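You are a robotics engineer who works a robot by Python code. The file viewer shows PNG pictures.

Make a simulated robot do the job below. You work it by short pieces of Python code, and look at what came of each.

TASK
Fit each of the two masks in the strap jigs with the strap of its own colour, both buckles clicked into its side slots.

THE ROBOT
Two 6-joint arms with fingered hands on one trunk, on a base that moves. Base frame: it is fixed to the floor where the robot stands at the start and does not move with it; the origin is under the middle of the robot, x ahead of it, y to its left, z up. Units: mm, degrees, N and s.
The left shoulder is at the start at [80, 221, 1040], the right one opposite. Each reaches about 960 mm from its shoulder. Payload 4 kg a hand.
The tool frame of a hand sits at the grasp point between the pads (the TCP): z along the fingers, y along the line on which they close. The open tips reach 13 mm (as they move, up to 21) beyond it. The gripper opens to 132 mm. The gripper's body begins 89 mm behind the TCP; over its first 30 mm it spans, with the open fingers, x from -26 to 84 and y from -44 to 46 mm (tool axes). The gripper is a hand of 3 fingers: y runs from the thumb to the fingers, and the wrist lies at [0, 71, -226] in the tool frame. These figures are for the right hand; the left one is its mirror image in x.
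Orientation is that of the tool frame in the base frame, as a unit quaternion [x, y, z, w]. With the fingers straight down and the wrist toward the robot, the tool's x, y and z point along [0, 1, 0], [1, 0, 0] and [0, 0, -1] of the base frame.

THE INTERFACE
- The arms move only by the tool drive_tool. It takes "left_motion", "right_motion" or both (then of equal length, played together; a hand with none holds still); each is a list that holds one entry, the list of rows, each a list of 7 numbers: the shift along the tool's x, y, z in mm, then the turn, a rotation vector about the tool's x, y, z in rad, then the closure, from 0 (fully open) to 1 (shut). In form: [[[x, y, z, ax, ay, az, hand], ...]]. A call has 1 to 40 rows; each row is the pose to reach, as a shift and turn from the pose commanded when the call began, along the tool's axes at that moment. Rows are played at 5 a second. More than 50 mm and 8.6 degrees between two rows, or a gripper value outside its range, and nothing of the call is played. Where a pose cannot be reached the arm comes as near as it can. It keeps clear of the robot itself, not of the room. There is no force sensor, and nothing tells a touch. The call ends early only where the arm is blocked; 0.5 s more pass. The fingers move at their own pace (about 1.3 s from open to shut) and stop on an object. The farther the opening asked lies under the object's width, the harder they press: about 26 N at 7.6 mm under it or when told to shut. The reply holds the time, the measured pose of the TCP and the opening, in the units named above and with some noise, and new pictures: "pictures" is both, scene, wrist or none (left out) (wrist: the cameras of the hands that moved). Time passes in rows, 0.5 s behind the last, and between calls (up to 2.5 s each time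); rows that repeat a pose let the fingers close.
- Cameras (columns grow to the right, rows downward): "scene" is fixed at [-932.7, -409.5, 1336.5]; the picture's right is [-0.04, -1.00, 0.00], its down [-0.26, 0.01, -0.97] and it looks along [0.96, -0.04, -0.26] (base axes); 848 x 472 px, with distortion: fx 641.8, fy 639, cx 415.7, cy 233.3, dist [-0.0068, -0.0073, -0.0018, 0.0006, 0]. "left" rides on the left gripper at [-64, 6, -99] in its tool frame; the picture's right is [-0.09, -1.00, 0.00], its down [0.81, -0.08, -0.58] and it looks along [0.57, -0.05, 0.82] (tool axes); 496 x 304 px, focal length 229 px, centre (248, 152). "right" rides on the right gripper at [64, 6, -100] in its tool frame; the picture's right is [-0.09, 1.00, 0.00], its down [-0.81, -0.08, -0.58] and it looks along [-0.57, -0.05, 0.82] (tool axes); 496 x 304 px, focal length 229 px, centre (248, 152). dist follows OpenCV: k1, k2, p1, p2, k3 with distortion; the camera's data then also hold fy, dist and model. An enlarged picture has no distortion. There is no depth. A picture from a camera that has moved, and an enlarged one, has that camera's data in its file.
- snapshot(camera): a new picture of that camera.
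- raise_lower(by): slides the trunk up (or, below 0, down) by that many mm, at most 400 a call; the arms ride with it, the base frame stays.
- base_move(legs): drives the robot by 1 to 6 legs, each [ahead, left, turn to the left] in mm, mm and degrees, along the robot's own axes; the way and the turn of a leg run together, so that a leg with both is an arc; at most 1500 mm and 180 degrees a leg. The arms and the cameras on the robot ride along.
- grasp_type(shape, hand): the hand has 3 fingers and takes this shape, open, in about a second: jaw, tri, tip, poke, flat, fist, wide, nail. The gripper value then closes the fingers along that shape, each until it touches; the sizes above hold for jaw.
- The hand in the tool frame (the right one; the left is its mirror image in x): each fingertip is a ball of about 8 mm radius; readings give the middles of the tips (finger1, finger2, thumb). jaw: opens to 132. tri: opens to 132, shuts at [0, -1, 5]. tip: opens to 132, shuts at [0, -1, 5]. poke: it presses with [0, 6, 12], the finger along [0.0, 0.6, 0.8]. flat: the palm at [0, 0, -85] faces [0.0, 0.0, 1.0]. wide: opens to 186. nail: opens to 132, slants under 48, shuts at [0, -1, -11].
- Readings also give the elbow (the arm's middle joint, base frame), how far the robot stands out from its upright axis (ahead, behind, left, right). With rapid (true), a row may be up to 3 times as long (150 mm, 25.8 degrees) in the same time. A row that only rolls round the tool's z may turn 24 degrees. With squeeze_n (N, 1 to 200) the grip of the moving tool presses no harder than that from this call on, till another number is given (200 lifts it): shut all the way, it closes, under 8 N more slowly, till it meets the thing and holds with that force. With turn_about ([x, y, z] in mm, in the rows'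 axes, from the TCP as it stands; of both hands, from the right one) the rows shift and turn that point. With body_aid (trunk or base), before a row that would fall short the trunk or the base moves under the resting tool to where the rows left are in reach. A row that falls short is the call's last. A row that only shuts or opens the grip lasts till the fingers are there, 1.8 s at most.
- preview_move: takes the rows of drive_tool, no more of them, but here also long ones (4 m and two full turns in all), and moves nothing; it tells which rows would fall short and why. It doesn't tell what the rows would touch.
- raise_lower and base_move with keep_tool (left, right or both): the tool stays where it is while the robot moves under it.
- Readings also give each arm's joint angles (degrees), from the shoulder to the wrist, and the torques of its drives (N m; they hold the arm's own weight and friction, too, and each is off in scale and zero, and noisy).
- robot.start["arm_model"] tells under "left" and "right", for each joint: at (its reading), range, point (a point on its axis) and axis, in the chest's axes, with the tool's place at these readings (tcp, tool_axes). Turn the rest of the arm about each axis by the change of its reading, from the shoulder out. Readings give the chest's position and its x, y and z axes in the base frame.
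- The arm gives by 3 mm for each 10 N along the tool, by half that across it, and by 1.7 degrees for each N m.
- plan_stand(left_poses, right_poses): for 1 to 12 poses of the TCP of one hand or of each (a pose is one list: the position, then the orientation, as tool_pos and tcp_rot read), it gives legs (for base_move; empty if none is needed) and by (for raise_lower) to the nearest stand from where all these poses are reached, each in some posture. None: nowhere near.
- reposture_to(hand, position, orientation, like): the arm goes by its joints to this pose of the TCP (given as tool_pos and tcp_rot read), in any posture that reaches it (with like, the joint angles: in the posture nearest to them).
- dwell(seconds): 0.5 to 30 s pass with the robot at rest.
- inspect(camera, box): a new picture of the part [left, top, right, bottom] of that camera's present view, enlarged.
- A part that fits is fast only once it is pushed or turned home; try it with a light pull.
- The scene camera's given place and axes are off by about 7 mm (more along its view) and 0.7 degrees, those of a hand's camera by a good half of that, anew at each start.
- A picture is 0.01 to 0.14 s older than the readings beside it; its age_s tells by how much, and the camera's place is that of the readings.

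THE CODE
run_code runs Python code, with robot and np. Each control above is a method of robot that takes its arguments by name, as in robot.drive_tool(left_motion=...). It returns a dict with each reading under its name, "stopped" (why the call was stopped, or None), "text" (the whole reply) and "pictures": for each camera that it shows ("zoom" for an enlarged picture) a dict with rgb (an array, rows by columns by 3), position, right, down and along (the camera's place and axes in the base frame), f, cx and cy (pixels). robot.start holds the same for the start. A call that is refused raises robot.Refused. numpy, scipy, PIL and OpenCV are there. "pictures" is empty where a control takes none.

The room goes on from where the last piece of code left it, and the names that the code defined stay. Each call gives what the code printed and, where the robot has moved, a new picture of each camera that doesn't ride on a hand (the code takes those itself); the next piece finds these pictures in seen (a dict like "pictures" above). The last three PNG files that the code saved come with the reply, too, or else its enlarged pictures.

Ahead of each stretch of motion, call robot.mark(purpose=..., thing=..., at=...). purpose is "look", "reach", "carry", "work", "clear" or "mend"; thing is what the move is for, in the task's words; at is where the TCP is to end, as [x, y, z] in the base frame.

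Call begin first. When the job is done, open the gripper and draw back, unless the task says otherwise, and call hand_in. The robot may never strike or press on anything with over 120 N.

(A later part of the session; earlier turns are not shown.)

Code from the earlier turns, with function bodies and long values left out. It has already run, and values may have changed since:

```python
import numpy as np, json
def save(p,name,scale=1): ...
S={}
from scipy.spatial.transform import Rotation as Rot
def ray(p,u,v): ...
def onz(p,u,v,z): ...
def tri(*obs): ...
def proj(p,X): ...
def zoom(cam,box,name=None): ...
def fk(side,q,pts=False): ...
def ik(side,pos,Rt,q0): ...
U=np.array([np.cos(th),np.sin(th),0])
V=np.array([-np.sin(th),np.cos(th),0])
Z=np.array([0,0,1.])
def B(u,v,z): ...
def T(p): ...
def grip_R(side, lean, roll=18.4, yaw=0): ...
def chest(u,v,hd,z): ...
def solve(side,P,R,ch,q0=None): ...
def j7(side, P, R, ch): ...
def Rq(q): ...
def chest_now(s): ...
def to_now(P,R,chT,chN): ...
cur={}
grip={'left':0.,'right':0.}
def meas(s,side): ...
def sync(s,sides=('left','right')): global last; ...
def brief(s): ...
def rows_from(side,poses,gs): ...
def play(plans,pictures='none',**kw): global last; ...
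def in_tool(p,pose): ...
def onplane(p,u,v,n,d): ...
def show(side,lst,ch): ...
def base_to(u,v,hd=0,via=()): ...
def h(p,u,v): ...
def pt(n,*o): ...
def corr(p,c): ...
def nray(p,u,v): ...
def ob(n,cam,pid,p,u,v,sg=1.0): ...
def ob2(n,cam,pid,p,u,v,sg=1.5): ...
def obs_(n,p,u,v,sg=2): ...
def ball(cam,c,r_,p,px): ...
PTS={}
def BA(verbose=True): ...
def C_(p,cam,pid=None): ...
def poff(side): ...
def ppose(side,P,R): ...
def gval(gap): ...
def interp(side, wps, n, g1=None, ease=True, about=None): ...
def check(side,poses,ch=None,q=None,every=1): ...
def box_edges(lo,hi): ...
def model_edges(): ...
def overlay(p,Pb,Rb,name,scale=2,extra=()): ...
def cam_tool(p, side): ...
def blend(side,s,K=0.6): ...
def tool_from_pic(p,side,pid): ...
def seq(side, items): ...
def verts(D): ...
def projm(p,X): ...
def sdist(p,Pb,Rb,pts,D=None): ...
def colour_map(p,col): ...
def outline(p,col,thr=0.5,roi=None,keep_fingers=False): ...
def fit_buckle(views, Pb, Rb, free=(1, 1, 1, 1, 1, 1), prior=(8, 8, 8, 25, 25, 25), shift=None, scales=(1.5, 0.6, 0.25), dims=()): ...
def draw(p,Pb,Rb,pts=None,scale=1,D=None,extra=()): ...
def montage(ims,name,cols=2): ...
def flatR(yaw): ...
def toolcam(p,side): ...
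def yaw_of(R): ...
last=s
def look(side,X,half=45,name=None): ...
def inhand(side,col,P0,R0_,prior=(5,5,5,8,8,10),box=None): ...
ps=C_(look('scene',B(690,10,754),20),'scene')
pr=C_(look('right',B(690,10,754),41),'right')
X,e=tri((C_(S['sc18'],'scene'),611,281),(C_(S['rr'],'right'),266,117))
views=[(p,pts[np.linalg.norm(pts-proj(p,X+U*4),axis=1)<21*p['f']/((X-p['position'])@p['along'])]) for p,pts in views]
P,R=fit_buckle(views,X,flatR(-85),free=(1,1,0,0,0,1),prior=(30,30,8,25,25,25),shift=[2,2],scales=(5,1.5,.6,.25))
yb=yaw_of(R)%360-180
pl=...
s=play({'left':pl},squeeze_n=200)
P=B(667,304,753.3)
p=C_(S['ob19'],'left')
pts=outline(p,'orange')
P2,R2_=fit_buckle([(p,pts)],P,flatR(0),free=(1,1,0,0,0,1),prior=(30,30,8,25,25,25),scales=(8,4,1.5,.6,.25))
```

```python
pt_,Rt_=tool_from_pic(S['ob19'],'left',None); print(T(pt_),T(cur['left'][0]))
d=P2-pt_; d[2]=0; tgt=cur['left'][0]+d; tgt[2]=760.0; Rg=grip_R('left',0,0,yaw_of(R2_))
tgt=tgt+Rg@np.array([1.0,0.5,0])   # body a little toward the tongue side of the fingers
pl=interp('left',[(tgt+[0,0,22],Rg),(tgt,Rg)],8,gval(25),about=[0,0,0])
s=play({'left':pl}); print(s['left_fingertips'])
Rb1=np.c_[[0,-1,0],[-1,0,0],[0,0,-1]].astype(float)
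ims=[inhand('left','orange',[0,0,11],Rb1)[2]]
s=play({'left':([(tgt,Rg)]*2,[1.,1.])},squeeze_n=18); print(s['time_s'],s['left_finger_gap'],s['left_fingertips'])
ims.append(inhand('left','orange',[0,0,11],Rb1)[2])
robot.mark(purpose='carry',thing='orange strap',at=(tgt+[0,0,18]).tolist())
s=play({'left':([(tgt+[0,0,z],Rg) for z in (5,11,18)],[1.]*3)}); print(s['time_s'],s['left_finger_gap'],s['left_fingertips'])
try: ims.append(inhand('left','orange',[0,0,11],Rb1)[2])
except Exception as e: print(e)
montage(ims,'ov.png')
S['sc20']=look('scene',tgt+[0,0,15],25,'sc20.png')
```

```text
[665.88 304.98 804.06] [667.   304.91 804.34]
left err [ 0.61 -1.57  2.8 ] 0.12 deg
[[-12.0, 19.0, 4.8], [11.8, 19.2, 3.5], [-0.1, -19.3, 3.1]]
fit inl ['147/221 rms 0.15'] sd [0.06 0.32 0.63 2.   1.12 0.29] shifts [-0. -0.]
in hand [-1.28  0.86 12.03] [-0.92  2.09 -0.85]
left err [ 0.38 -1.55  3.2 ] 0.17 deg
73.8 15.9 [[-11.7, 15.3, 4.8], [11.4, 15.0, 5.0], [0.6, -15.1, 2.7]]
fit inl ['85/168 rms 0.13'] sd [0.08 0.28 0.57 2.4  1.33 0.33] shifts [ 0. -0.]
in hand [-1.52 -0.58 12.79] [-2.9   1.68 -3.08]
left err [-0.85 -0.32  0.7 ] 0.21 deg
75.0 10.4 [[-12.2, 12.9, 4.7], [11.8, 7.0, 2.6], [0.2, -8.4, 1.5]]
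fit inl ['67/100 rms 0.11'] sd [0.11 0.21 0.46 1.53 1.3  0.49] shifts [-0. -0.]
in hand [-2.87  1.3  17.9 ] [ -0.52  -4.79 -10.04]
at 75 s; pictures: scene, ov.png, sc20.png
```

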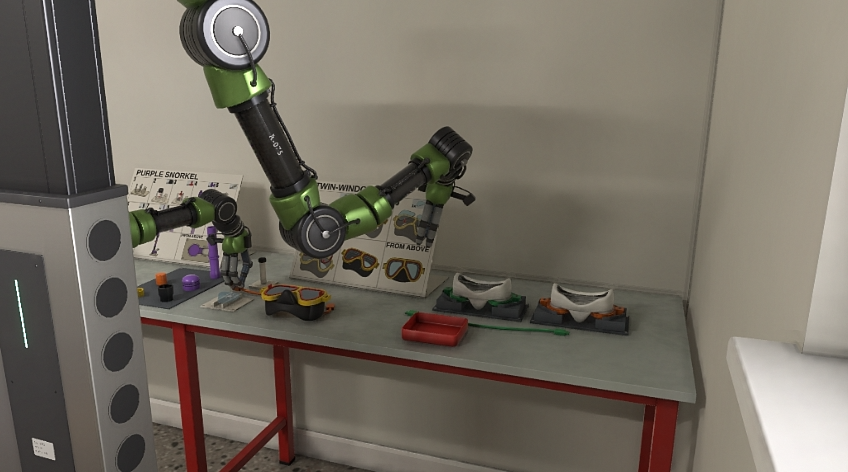

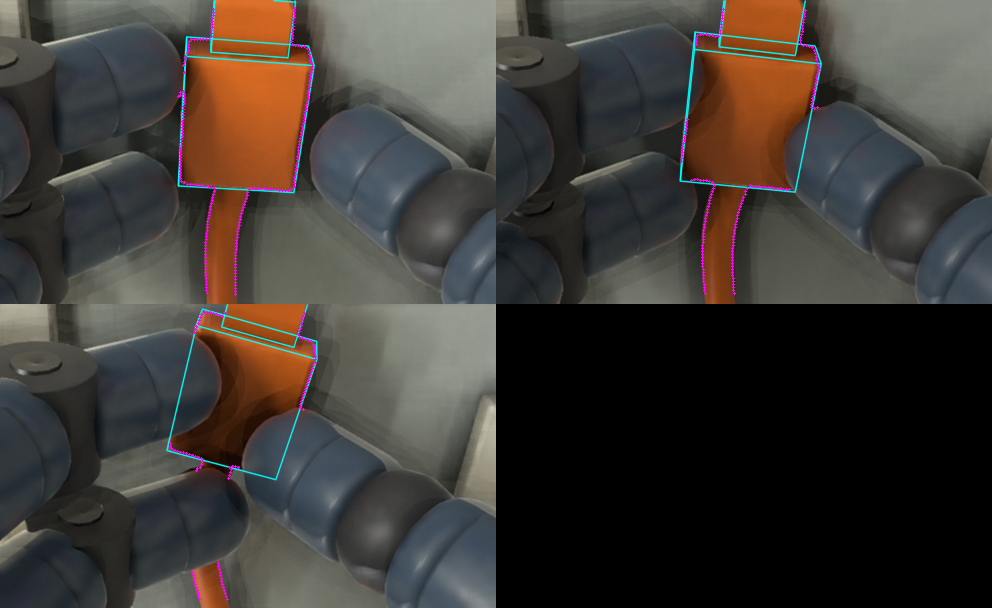

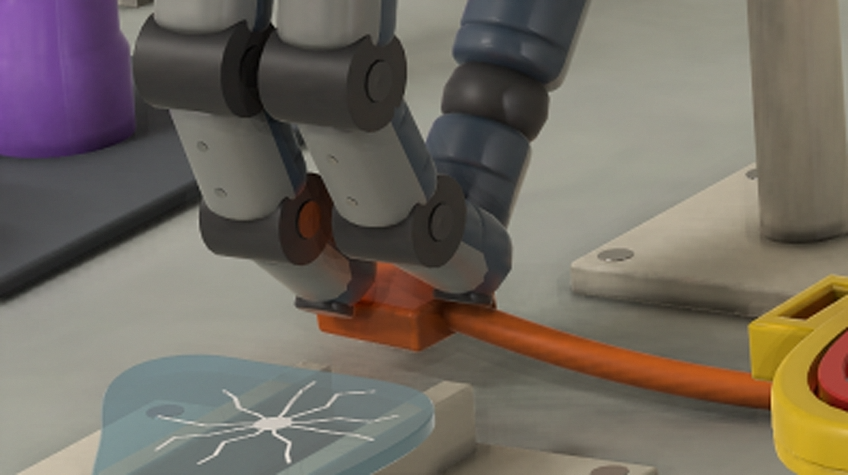

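```python
robot.mark(purpose='mend',thing='orange strap: set the buckle down and pinch again',at=(tgt+[0,0,10]).tolist())
s=play({'left':([(tgt+[0,0,z],Rg) for z in (13,10,10,10)],[1.,1.,gval(32),gval(32)])},squeeze_n=6); print(s['left_finger_gap'],s['left_fingertips'])
P,R,im=inhand('left','orange',[-3,1,19],Rb1,prior=(15,15,3,3,3,20),box=[165,75,335,179])
S['peg']=look('scene',B(742,254,800),42,'peg.png')
montage([im,robot.snapshot(camera='left')['pictures']['left']['rgb']],'ov.png')
```

```text
left err [ 0.79  0.43 -0.2 ] 0.21 deg
32.3 [[-12.2, 24.2, 5.0], [12.9, 24.1, 4.8], [-0.3, -25.1, 4.7]]
fit inl ['149/234 rms 0.15'] sd [0.06 0.27 0.57 1.43 1.28 0.33] shifts [0. 0.]
in hand [-3.71 -0.24 18.82] [-2.77 -0.61 -8.23]
at 76 s; pictures: scene, peg.png, ov.png
```

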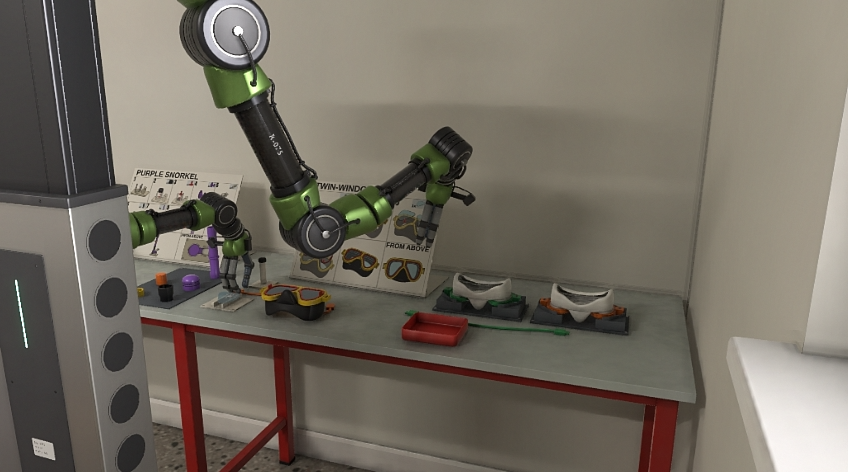

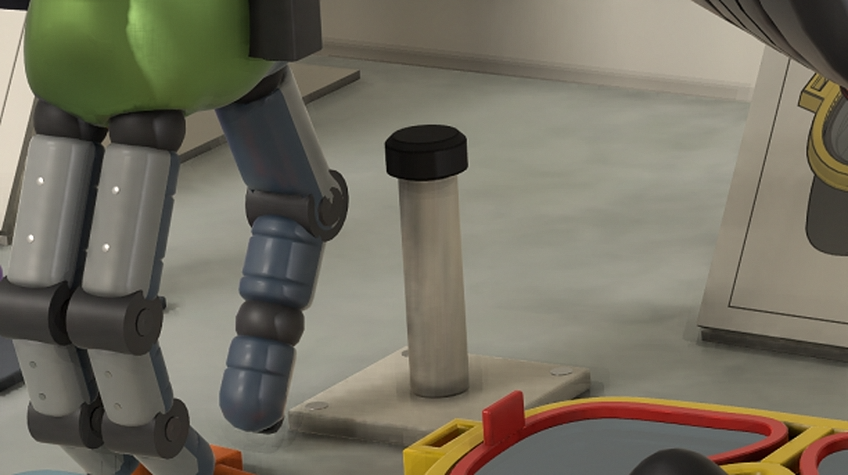

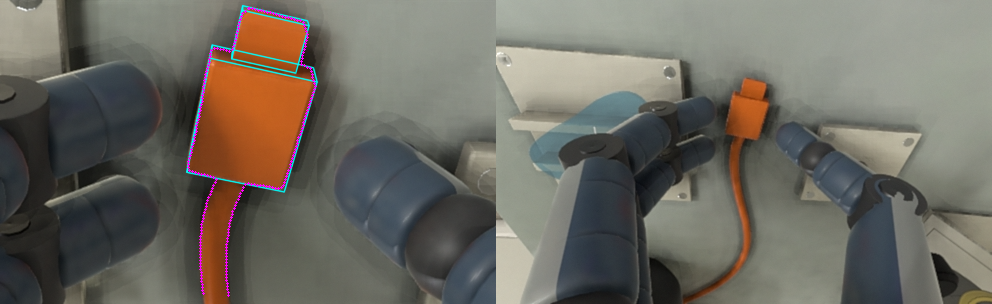

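```python
print('cap top',T(onplane(C_(S['peg'],'scene'),426,134,U,742)), T(onplane(C_(S['peg'],'scene'),385,155,U,742)),T(onplane(C_(S['peg'],'scene'),468,155,U,742)))
p0,R0_=cur['left']; Rg=grip_R('left',0,0,-6.5)
tgt=p0+R0_@np.array([P[0],P[1],0])+Rg@np.array([0.0,0.5,0]); tgt[2]=760.3
pl=interp('left',[(tgt,Rg)],4,gval(25),about=[0,0,0]); check('left',pl[0])
s=play({'left':pl}); print(s['left_joint angles'])
P,R,im=inhand('left','orange',[0,0,12],Rb1,box=[175,82,325,174]); ims=[im]
if abs(P[0])>0.6:
    tgt=tgt+Rg@np.array([P[0],0,0]); print('nudge')
    s=play({'left':([(tgt+[0,0,2],Rg),(tgt,Rg)],[grip['left']]*2)})
s=play({'left':([(tgt,Rg)]*2,[1.,1.])},squeeze_n=6); print(s['time_s'],s['left_finger_gap'],s['left_fingertips'])
ims.append(inhand('left','orange',[0,0,12],Rb1,box=[175,82,325,174])[2])
t0=T(tgt); Rc_=grip_R('left',0,0,-8)
robot.mark(purpose='carry',thing='orange strap: buckle onto the peg, to seat it in the fingers',at=B(742,254,854).tolist())
pl=interp('left',[(B(t0[0]+2,t0[1]-6,795),Rg),(B(690,258,845),Rc_),(B(720,254,855),Rc_),(B(740.5,254,854),Rc_)],15,about=[0,0,0]); check('left',pl[0])
s=play({'left':pl}); print(s['time_s'],s['left_finger_gap'],s['left_fingertips']); blend('left',s,0.5)
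try: P,R,im=inhand('left','orange',[0,0,13],Rb1,box=[175,70,325,162]); ims.append(im)
except Exception as e: print(e)
S['lp']=zoom('left',[175,70,325,162]); montage(ims,'ov.png')
S['sc21']=look('scene',B(742,254,835),25,'sc21.png')
```

```text
cap top [742.   253.61 829.52] [742.   267.23 822.04] [742.   240.51 824.86]
left q min [ -15.    3.   87.  -12.  -53. -170.    0.] max [ -14.    3.   88.   -6.  -50. -162.    0.] end [ -14.    3.   87.   -6.  -50. -170.    0.]
left err [ 1.46 -1.9   4.2 ] 0.34 deg
[-14.5, 2.5, 0.0, 88.2, -6.8, -51.2, -169.1]
fit inl ['181/238 rms 0.15'] sd [0.06 0.28 0.54 1.26 1.09 0.28] shifts [ 0. -0.]
in hand [-1.   -0.03 12.76] [-2.69  1.51 -2.24]
nudge
left err [ 0.34 -3.07  4.5 ] 0.34 deg
left err [ 1.66 -1.48  3.5 ] 0.41 deg
79.6 16.2 [[-12.8, 15.1, 5.6], [11.9, 15.2, 4.9], [0.6, -17.2, 3.5]]
fit inl ['131/187 rms 0.15'] sd [0.07 0.32 0.61 1.22 1.02 0.29] shifts [ 0. -0.]
in hand [-0.16 -1.31 12.7 ] [-1.61  1.66 -0.84]
left q min [ -17.    3.   87.   -6.  -64. -172.    0.] max [ -14.   15.   96.   -5.  -51. -170.    0.] end [ -15.   15.   87.   -5.  -63. -172.    0.]
left err [ 1.13 -0.38  0.5 ] 0.36 deg
83.1 15.7 [[-12.8, 15.1, 5.6], [11.9, 15.2, 4.9], [0.6, -17.2, 3.5]]
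fit inl ['130/159 rms 0.11'] sd [0.06 0.26 0.5  1.21 0.97 0.26] shifts [ 0. -0.]
in hand [ 0.91 -1.26 15.51] [-4.66  1.94 -1.33]
at 83 s; pictures: scene, ov.png, sc21.png
```

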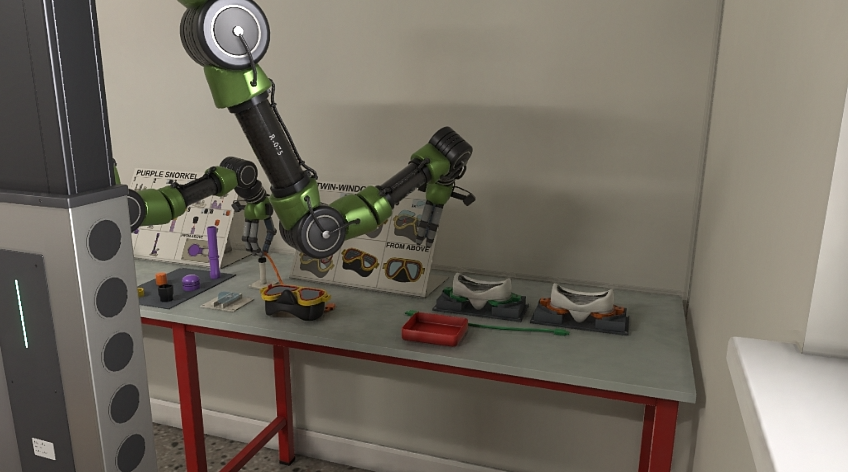

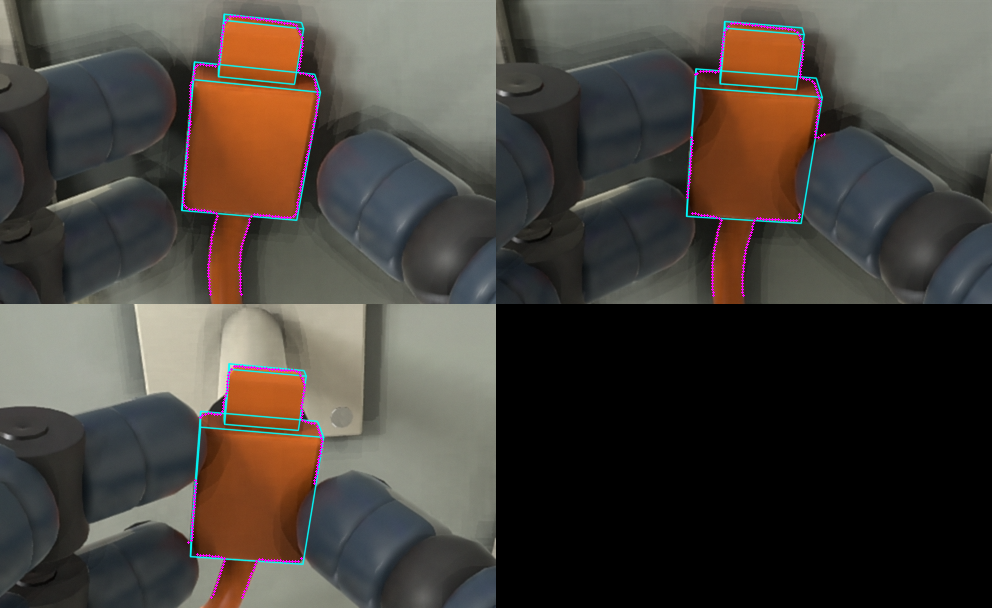

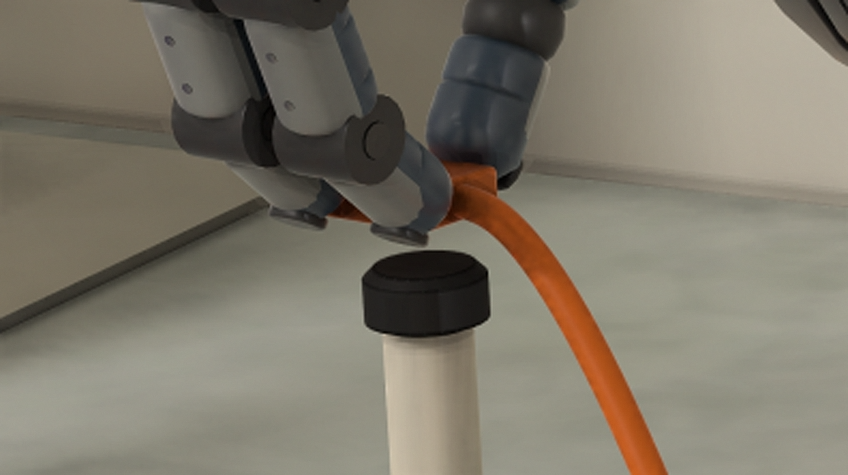

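```python
def circ(c,r_,n=24):
    P=[c+r_*(np.cos(a)*U+np.sin(a)*V) for a in np.linspace(0,2*np.pi,n+1)]; return list(zip(P[:-1],P[1:]))
p=C_(S['lp'],'left')
# pin the picture to the plate's screw
X=onz(p,341,112,PTS['pegFL'][2]); print(T(X),[T(PTS[k]) for k in ['pegBR','pegBL','pegFL','pegFR']])
pc=np.mean([PTS[k] for k in ['pegBR','pegBL','pegFL','pegFR']],0); off=X-PTS['pegBR']; print(T(pc),T(off))
pc2=pc+off; cap=pc2*[1,1,0]+[0,0,827.5]
pt_,Rt_=tool_from_pic(S['lp'],'left',None); capt=Rt_.T@(cap+[0,0,2]-pt_); print('cap top in tool',capt)
montage([draw(p,None,None,scale=2,extra=circ(cap,11.2)+circ(pc2,7.7))],'ov.png',1)
```

```text
[767.98 228.46 752.86] [array([766.66, 229.67, 752.76]), array([767.37, 278.22, 752.81]), array([717.69, 277.52, 752.86]), array([718.25, 229.19, 752.81])]
[742.49 253.65 752.81] [ 1.31 -1.21  0.1 ]
cap top in tool [ 0.48 -2.09 23.89]
at 83 s; pictures: ov.png
```

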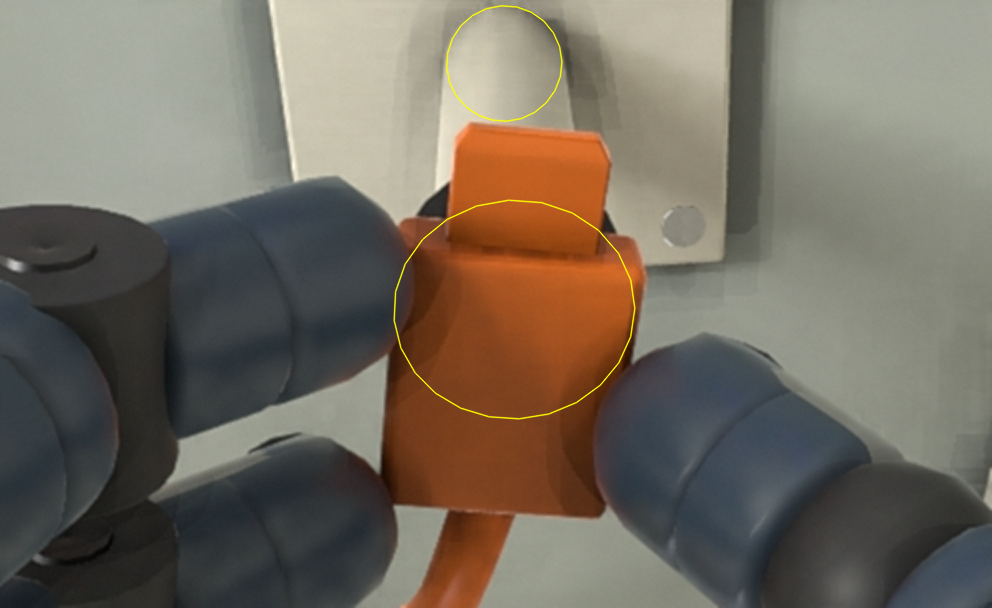

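```python
p0,R0_=cur['left']; Rc_=grip_R('left',0,0,-6.5)
t1=p0+R0_@np.array([0.5,-2.3,0])
robot.mark(purpose='work',thing='orange strap: seat the buckle between the pads',at=(t1-[0,0,16]).tolist())
s=play({'left':([(t1-[0,0,z],Rc_) for z in (2,5,8,11,13.5,15)],[1.]*6)}); print(s['time_s'],s['left_finger_gap'],s['left_fingertips'],s['left_joint angles'])
P,R,im=inhand('left','orange',[0,-1,7],Rb1,box=[175,82,325,174]); montage([im],'ov.png',1)
S['sc22']=look('scene',B(742,254,835),25,'sc22.png')
```

```text
left err [-0.26 -0.45  5.05] 0.26 deg
85.0 16.3 [[-12.8, 15.1, 5.6], [11.8, 15.4, 4.2], [0.6, -17.2, 3.5]] [-15.6, 15.0, 0.0, 85.4, -6.7, -60.7, -169.5]
fit inl ['130/212 rms 0.11'] sd [0.08 0.31 0.57 1.26 1.15 0.29] shifts [-0. -0.]
in hand [ 0.52 -0.63 13.28] [-3.4   1.49 -2.19]
at 85 s; pictures: scene, ov.png, sc22.png
```

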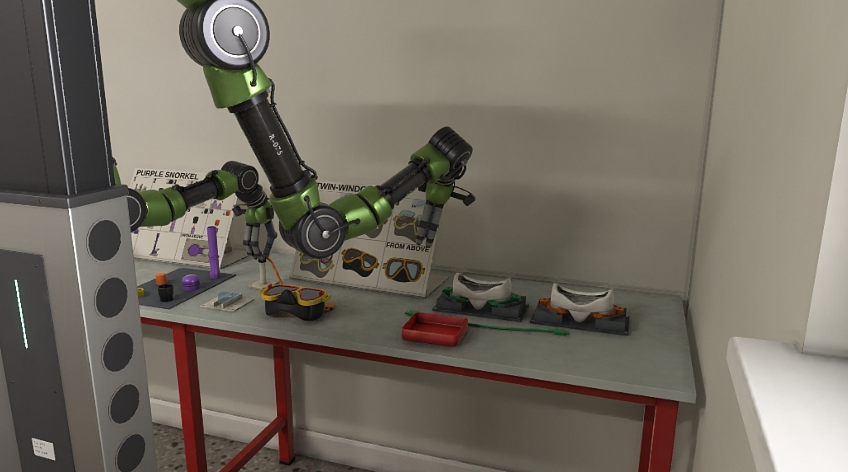

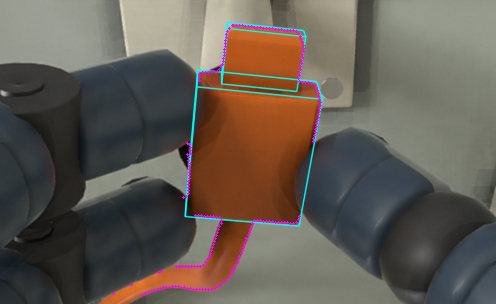

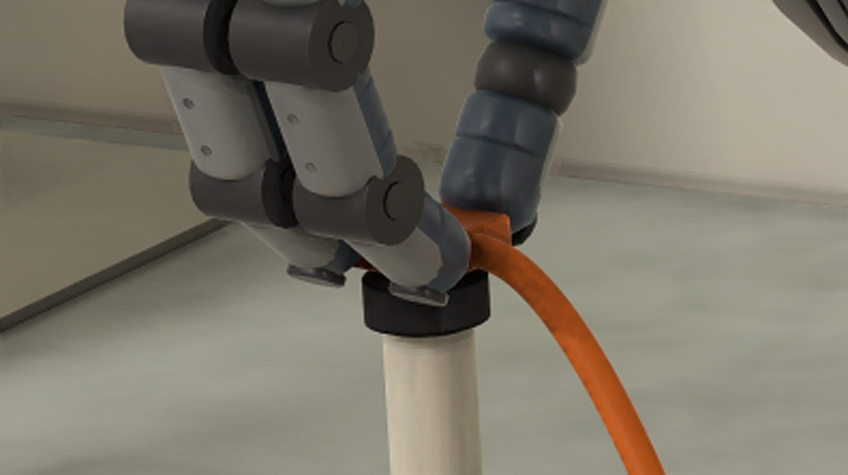

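```python
t2=t1-[0,0,15.5]
s=play({'left':([(t2,Rc_)]*3,[gval(20)]*3)}); print(s['time_s'],s['left_finger_gap'],s['left_fingertips'])
P,R,im=inhand('left','orange',[0,-1,7],Rb1,box=[175,82,325,174]); ims=[im]
S['sc23']=look('scene',B(742,254,835),25,'sc23.png')
if abs(P[2]-5.3)<2.8 and abs(P[0])<3:
    s=play({'left':([(t2,Rc_)]*2,[1.,1.])},squeeze_n=10); print(s['time_s'],s['left_finger_gap'],s['left_fingertips'])
    P,R,im=inhand('left','orange',P,Rb1,box=[175,82,325,174]); ims.append(im)
montage(ims,'ov.png')
```

```text
left err [ 0.85 -0.55  1.45] 0.17 deg
85.8 19.7 [[-11.9, 17.2, 5.0], [12.2, 16.8, 4.5], [0.2, -18.7, 3.9]]
fit inl ['144/229 rms 0.11'] sd [0.07 0.31 0.56 1.19 1.09 0.28] shifts [-0. -0.]
in hand [ 0.02 -0.63  8.87] [-2.92  1.26 -2.39]
at 86 s; pictures: scene, sc23.png, ov.png
```

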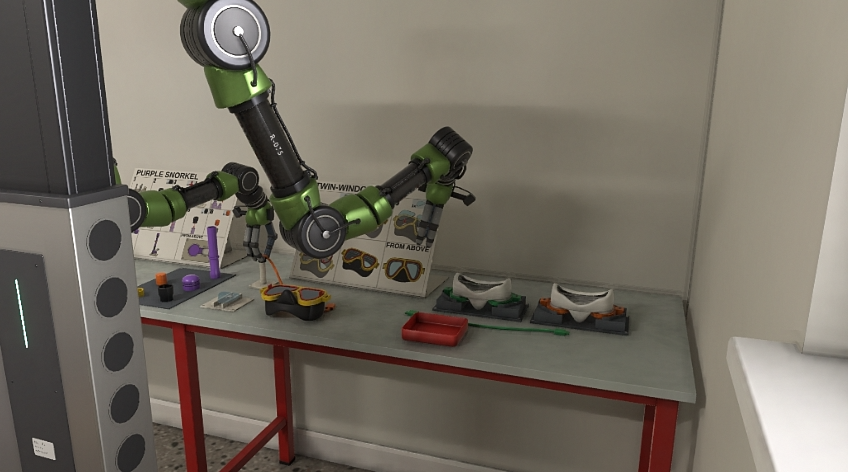

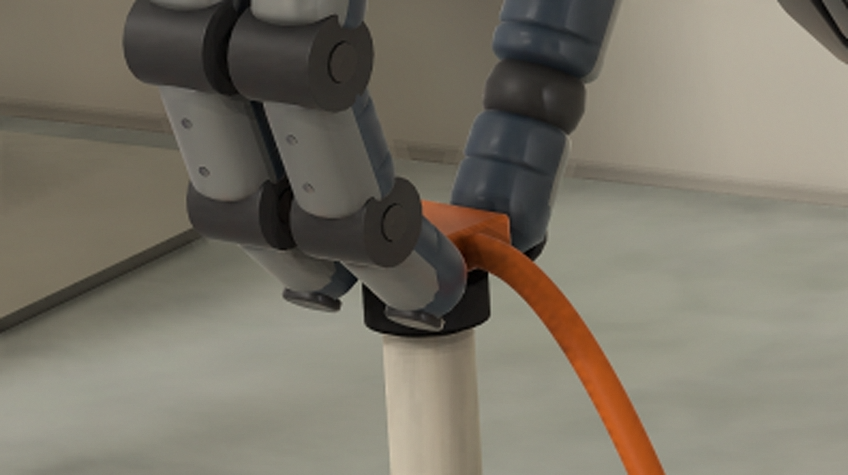

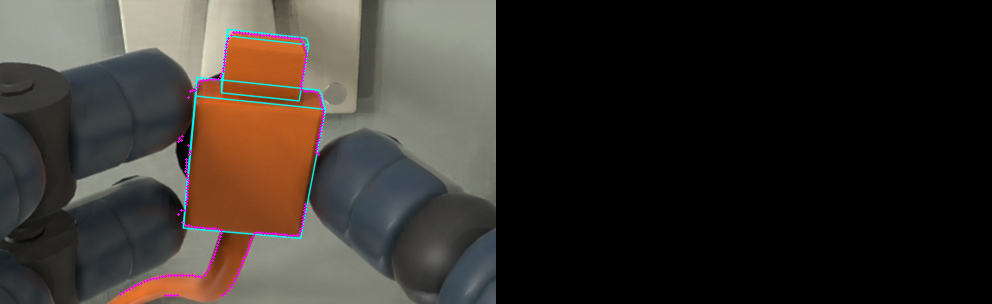

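```python
t3=t2-[0,0,3.3]
s=play({'left':([(t2-[0,0,1.7],Rc_),(t3,Rc_),(t3,Rc_),(t3,Rc_),(t3,Rc_)],[gval(20)]*3+[1.,1.])},squeeze_n=12); print(s['time_s'],s['left_finger_gap'],s['left_fingertips'])
P,R,im=inhand('left','orange',[0,-1,6],Rb1,box=[175,82,325,174]); ims=[im]
robot.mark(purpose='carry',thing='orange strap',at=(t3+[0,0,25]).tolist())
s=play({'left':([(t3+[0,0,z],Rc_) for z in (5,14,25)],[1.]*3)}); print(s['time_s'],s['left_finger_gap'],s['left_fingertips']); blend('left',s,0.5)
P,R,im=inhand('left','orange',P,Rb1,box=[175,82,325,174]); ims.append(im)
montage(ims,'ov.png')
S['sc24']=look('scene',B(742,254,855),25,'sc24.png')
S['rr']=look('right',B(660,90,755),60,'rr.png')
```

```text
left err [-0.01 -1.1   0.25] 0.17 deg
87.5 17.6 [[-11.8, 14.9, 4.9], [12.1, 14.7, 4.8], [0.5, -17.0, 2.6]]
fit inl ['128/190 rms 0.12'] sd [0.08 0.28 0.5  1.08 1.13 0.3 ] shifts [-0.  0.]
in hand [-0.66 -0.78  4.44] [-2.84  0.85 -4.49]
left err [-0.71 -0.41 -0.65] 0.13 deg
88.6 17.2 [[-11.8, 14.9, 4.9], [12.1, 14.7, 4.8], [0.5, -17.0, 2.6]]
fit inl ['129/201 rms 0.15'] sd [0.08 0.35 0.61 1.18 1.13 0.31] shifts [ 0. -0.]
in hand [-1.48 -0.67  3.37] [-0.75 -0.44 -4.11]
at 89 s; pictures: scene, ov.png, sc24.png, rr.png
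```

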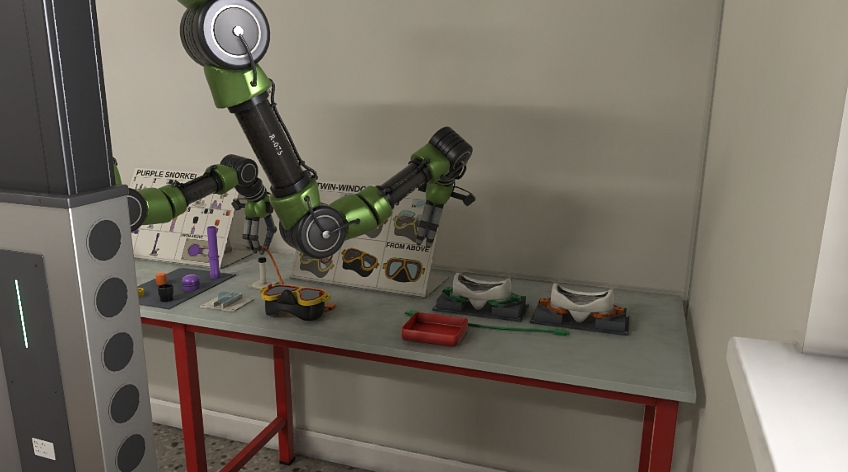

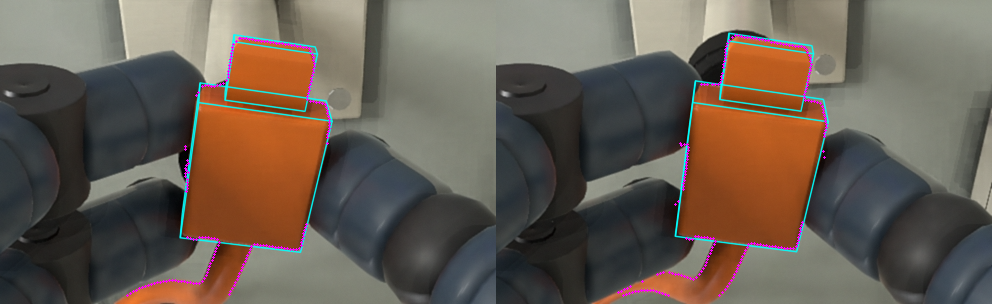

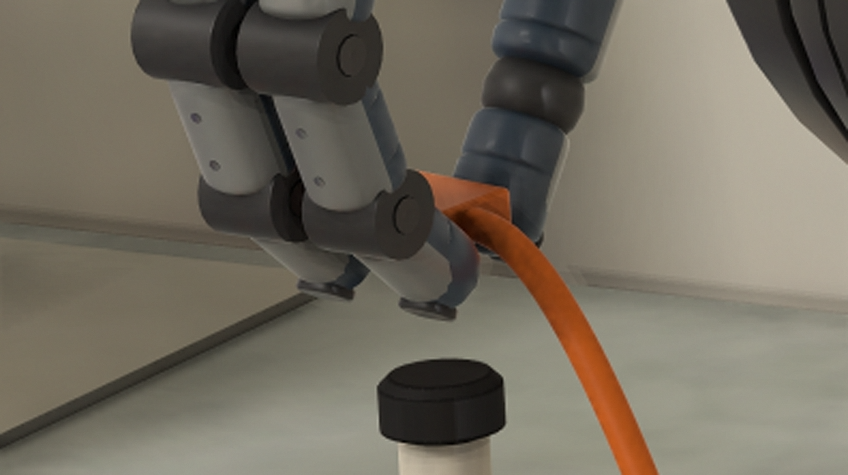

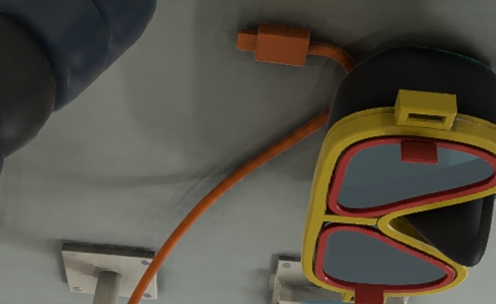

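```python
def sph(p,c,r_,n=20):
    d=c-p['position']; d/=np.linalg.norm(d); a=np.cross(d,Z); a/=np.linalg.norm(a); b=np.cross(d,a)
    Pp=[c+r_*(np.cos(t)*a+np.sin(t)*b) for t in np.linspace(0,2*np.pi,n+1)]; return list(zip(Pp[:-1],Pp[1:]))
p=C_(S['sc24'],'scene'); pt_,Rt_=cur['left']
tips=np.array(last['left_fingertips']); ex=[]
for t,r_ in zip(tips,(8,8,9)): ex+=sph(p,pt_+Rt_@t,r_)
ex+=circ(B(742.5,253.6,829.5),9.2)
montage([draw(p,pt_+Rt_@P,Rt_@R,extra=ex,scale=2)],'ov.png',1)
```

```text
at 89 s; pictures: ov.png
```

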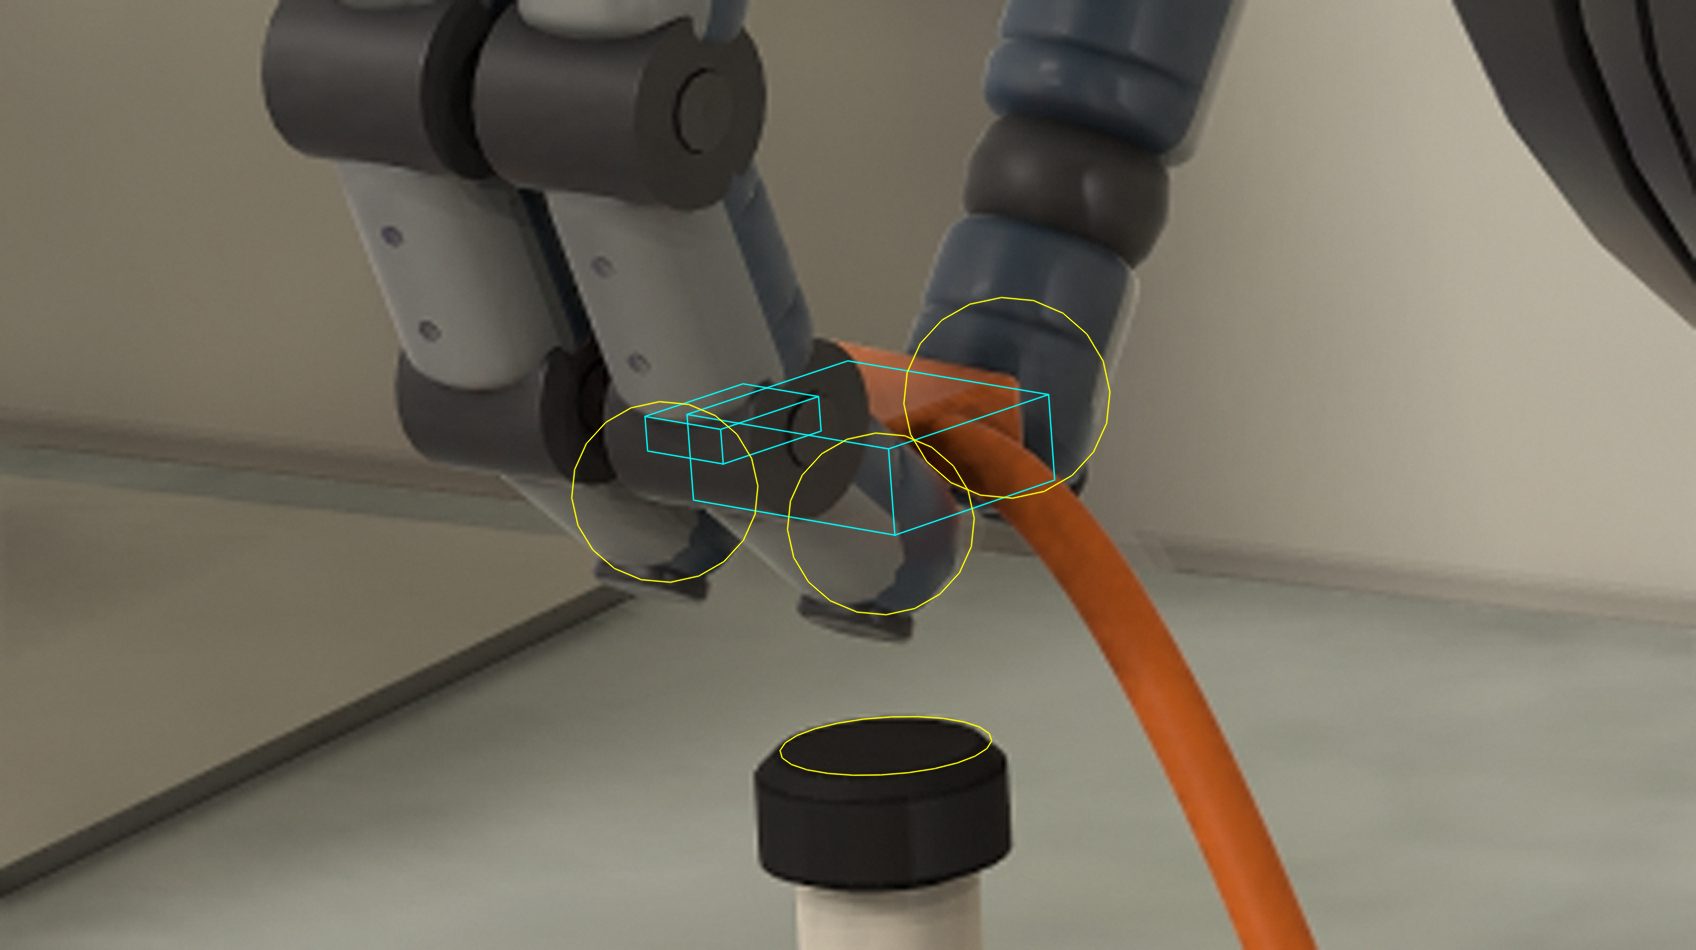

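```python
pl=interp('left',[(B(745,170,960),grip_R('left',0,0,-5)),(B(740,110,1040),grip_R('left',-5,0,0))],12,about=[0,0,0]); check('left',pl[0])
for zc in [1397,1480,1550]:
    for lean in [0,-20,-40]:
        q,e=j7('left',B(660,-150,1215),grip_R('left',lean,0,0),chest(129,173,0,zc)); print(zc,lean,q.round(),round(e))
robot.mark(purpose='carry',thing='orange strap',at=pl[0][-1][0].tolist())
s=play({'left':pl}); print(s['time_s'],s['left_finger_gap'],s['left_fingertips']); blend('left',s,0.5)
P,R,im=inhand('left','orange',P,Rb1,box=[175,82,325,174]); montage([im],'ov.png',1)
S['sc25']=zoom('scene',[215,170,445,330],'sc25.png')
S['rr']=look('right',B(660,90,785),70,'rr.png')
```

```text
left q min [ -29.   16.   88.  -15.  -88. -169.    0.] max [ -16.   31.   95.   -7.  -65. -153.    0.] end [ -29.   31.   95.  -15.  -88. -153.    0.]
1397 0 [-55.  66.   0.  58. -32. -97. 223.] 0
1397 -20 [-51.  55.   0.  79. -19. -94. 230.] 0
1397 -40 [-46.  45.   0.  93.  -7. -84. 239.] 0
1480 0 [-55.  59.   0.  58. -32. -91. 227.] 0
1480 -20 [-51.  48.   0.  78. -19. -86. 232.] 0
1480 -40 [-46.  37.   0.  91.  -7. -75. 240.] 0
1550 0 [-55.  55.   0.  54. -32. -84. 231.] 0
1550 -20 [-51.  43.   0.  75. -20. -78. 235.] 0
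1550 -40 [-46.  32.   0.  87.  -8. -66. 241.] 0
left err [-0.02  0.02  0.4 ] 0.46 deg
91.5 17.2 [[-11.8, 14.9, 4.9], [12.1, 14.7, 4.8], [0.5, -17.0, 2.6]]
fit inl ['124/433 rms 0.10'] sd [0.11 0.41 0.73 1.57 1.7  0.43] shifts [ 0. -0.]
in hand [-0.76 -0.85  4.5 ] [-2.69  1.28 -4.9 ]
at 92 s; pictures: scene, ov.png, sc25.png, rr.png
```

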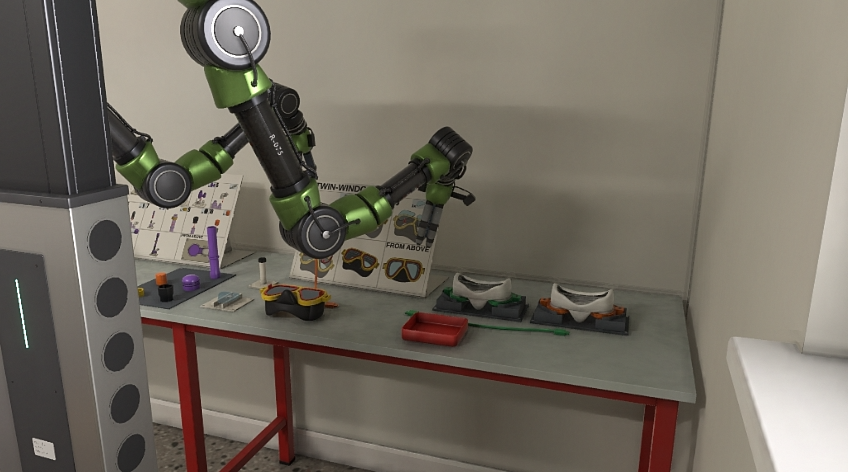

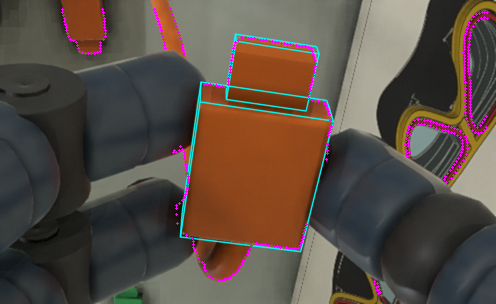

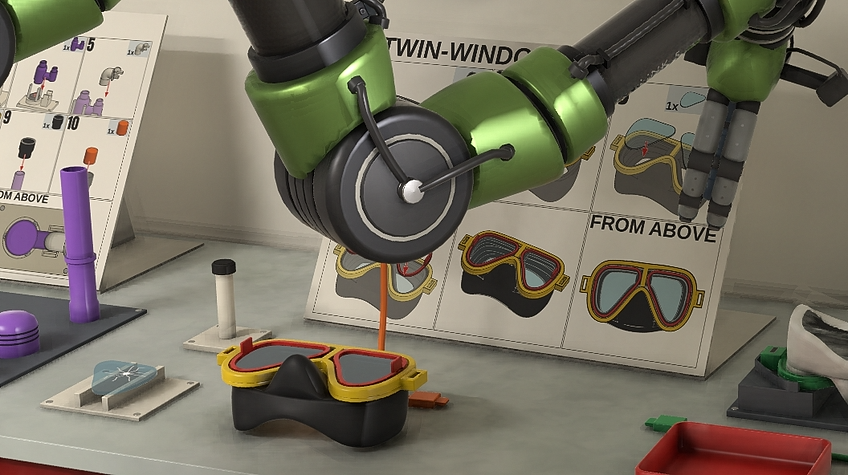

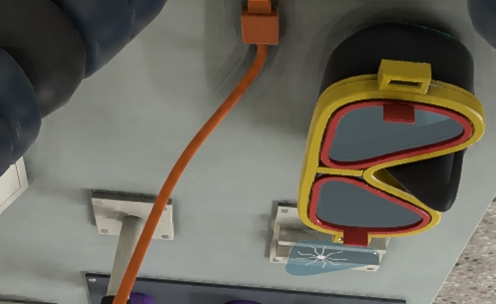

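```python
pl=interp('left',[(B(690,55,1095),grip_R('left',-5,0,0)),(B(680,25,1160),grip_R('left',-8,0,2)),(B(655,-90,1200),grip_R('left',-10,0,4))],20,about=[0,0,0]); check('left',pl[0])
robot.mark(purpose='carry',thing='orange strap',at=B(675,-565,1200).tolist())
s=play({'left':pl}); print(s['time_s'],s['left_finger_gap'],s['left_fingertips'])
if s['left_finger_gap']>14:
    s=robot.base_move(legs=base_to(150,-300)); sync(s); brief(s); print(T([*s['robot x, y, heading'][:2],0]))
P,R,im=inhand('left','orange',P,Rb1,box=[175,82,325,174]); montage([im,robot.snapshot(camera='right')['pictures']['right']['rgb']],'ov.png')
S['sc26']=zoom('scene',[480,90,720,340],'sc26.png')
```

```text
left q min [ -50.   31.   86.  -27. -106. -153.    0.] max [ -30.   52.  101.  -16.  -89. -137.    0.] end [ -50.   52.   86.  -27. -103. -137.    0.]
left err [0.79 0.82 0.9 ] 0.28 deg
96.1 16.8 [[-11.5, 14.8, 4.8], [12.1, 14.7, 4.8], [0.5, -17.0, 2.6]]
[[19.78552383269747, -473.0549067486435, -0.1999999999999993]]
left uvz [ 671.63 -566.42 1200.8 ] gap 16.8 q [-50.2, 51.9, 0.0, 86.2, -27.1, -103.6, -136.9] tips [[-11.5, 14.8, 4.8], [12.1, 14.7, 4.8], [0.5, -17.0, 2.6]]
right uvz [ 670.67 -731.87  961.  ] gap 44.5 q [36.3, 16.5, 0.0, 101.9, 40.2, -94.0, 147.4] tips [[12.1, 30.0, 4.5], [-12.4, 29.9, 5.1], [0.1, -30.8, 4.3]]
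t 100.2 stopped None base [31.5, -340.1, -21.6] chest [30.3, -342.1, 1395.6]
[ 152.89 -305.43    0.  ]
fit inl ['117/192 rms 0.12'] sd [0.09 0.43 0.75 1.53 1.41 0.43] shifts [ 0. -0.]
in hand [-0.82 -0.91  4.56] [-2.28  0.81 -4.82]
at 102 s; pictures: scene, ov.png, sc26.png
```

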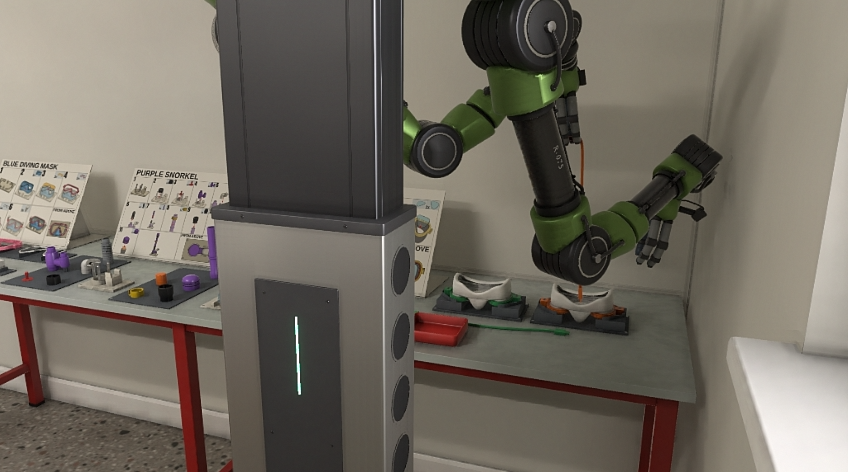

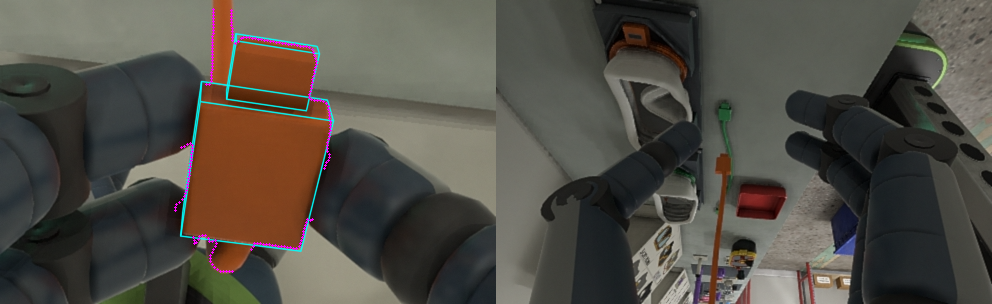

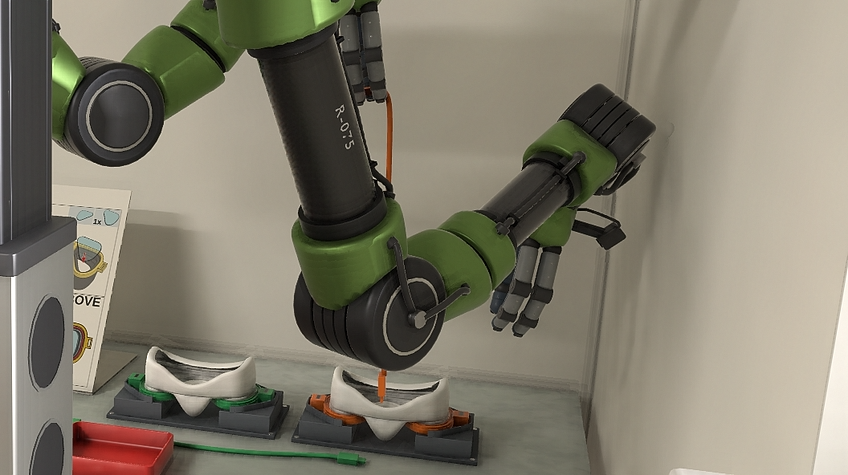

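```python
X0,e=tri((C_(S['sc26'],'scene'),382,385),(C_(robot.snapshot(camera='right')['pictures']['right'],'right'),227,165)); print(T(X0),e)
def hangR(yaw,tilt=0): return Rot.from_euler('z',yaw,degrees=True).as_matrix()@np.c_[U,-Z,V]
print(np.linalg.det(hangR(0)))
a1=look('right',X0,41); b1=look('scene',X0,20)
s=robot.dwell(seconds=0.7); last=s
a2=look('right',X0,41); b2=look('scene',X0,20)
montage([a1['rgb'],a2['rgb']],'ov.png'); montage([b1['rgb'],b2['rgb']],'ov2.png')
S['oRs']=look('right',B(790,-694,793),41,'ors.png')
```

```text
[ 679.59 -597.92  866.17] [12.12, 12.12]
0.9999999999999999
at 107 s; pictures: scene, ov.png, ov2.png, ors.png
```

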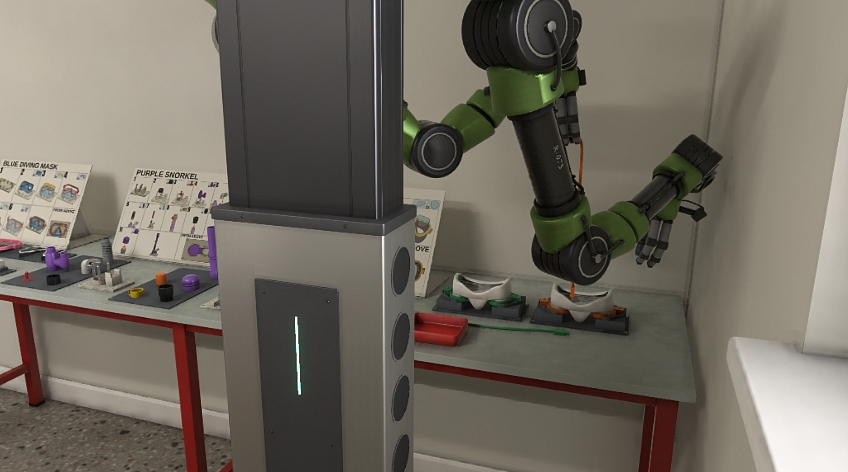

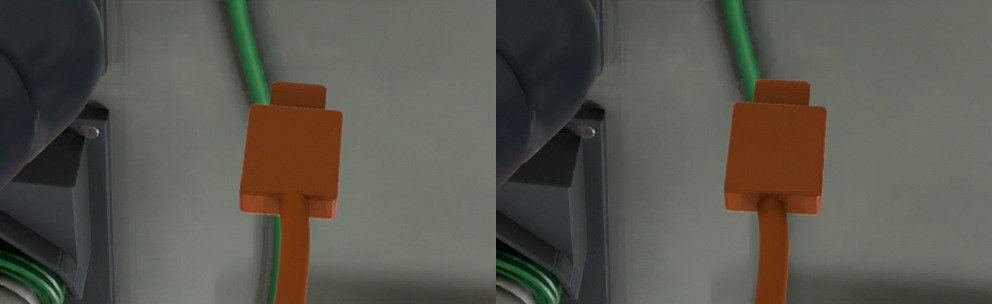

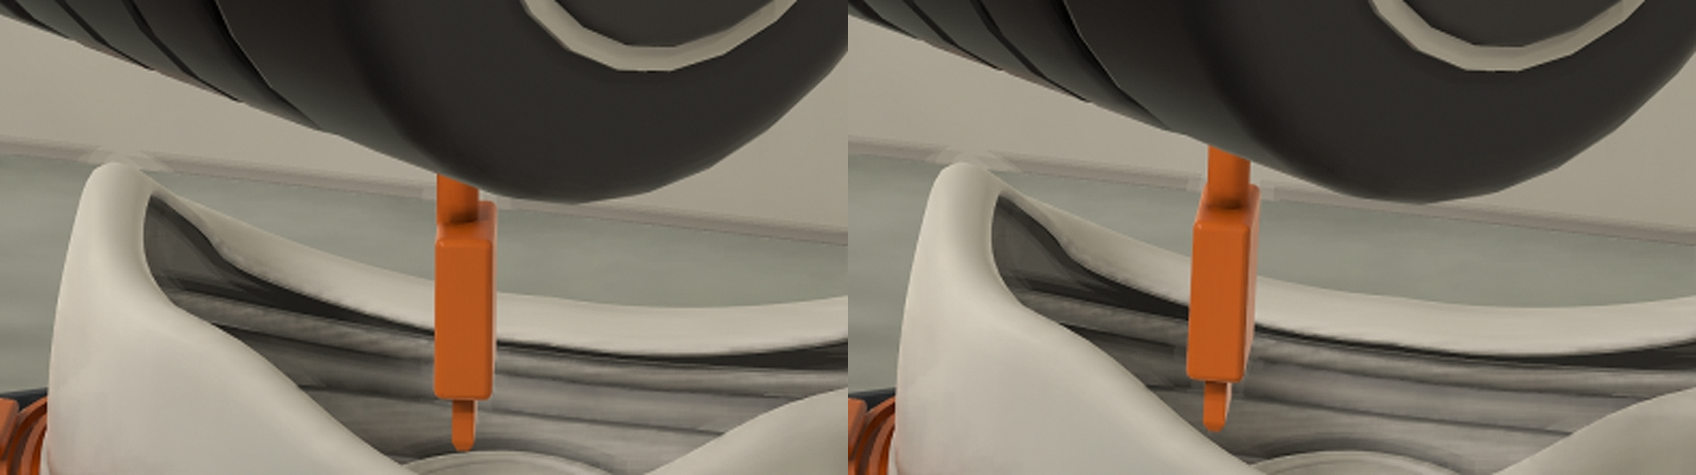

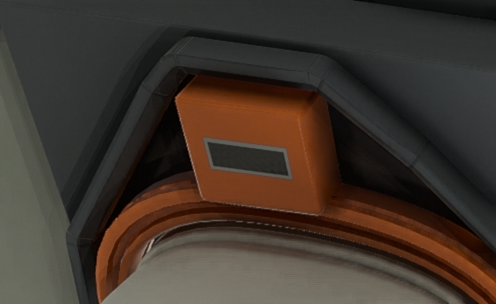

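```python
for b in (b1,b2):
    p=C_(b,'scene'); pts=outline(p,'orange',roi=(250,190,600,470),keep_fingers=True)
    c=pts.mean(0); X=onplane(p,c[0],c[1],U,672)
    Pb,Rb=fit_buckle([(p,pts)],X,hangR(0),prior=(1,20,20,5,15,5),scales=(5,1.5,.6,.25)); print(T(Pb),T(Pb+Rb@[0,21,0]),yaw_of(Rb))
Lw=robot.snapshot(camera='left')['pictures']['left']; save(Lw,'l.png',2)
S['sw']=zoom('scene',[640,110,760,330],'sw.png')
S['hand']=zoom('scene',[620,160,720,275],'hand.png')
```

```text
fit inl ['183/189 rms 0.10'] sd [1.   0.36 0.09 0.17 0.18 1.17] shifts [ 0. -0.]
[ 672.01 -604.35  860.61] [ 671.67 -605.58  839.65] 5.324855361375167
fit inl ['154/172 rms 0.10'] sd [1.   0.37 0.1  0.2  0.2  1.4 ] shifts [-0. -0.]
[ 672.   -591.38  861.8 ] [ 671.95 -591.81  840.8 ] 5.190390011355149
at 107 s; pictures: l.png, sw.png, hand.png
```

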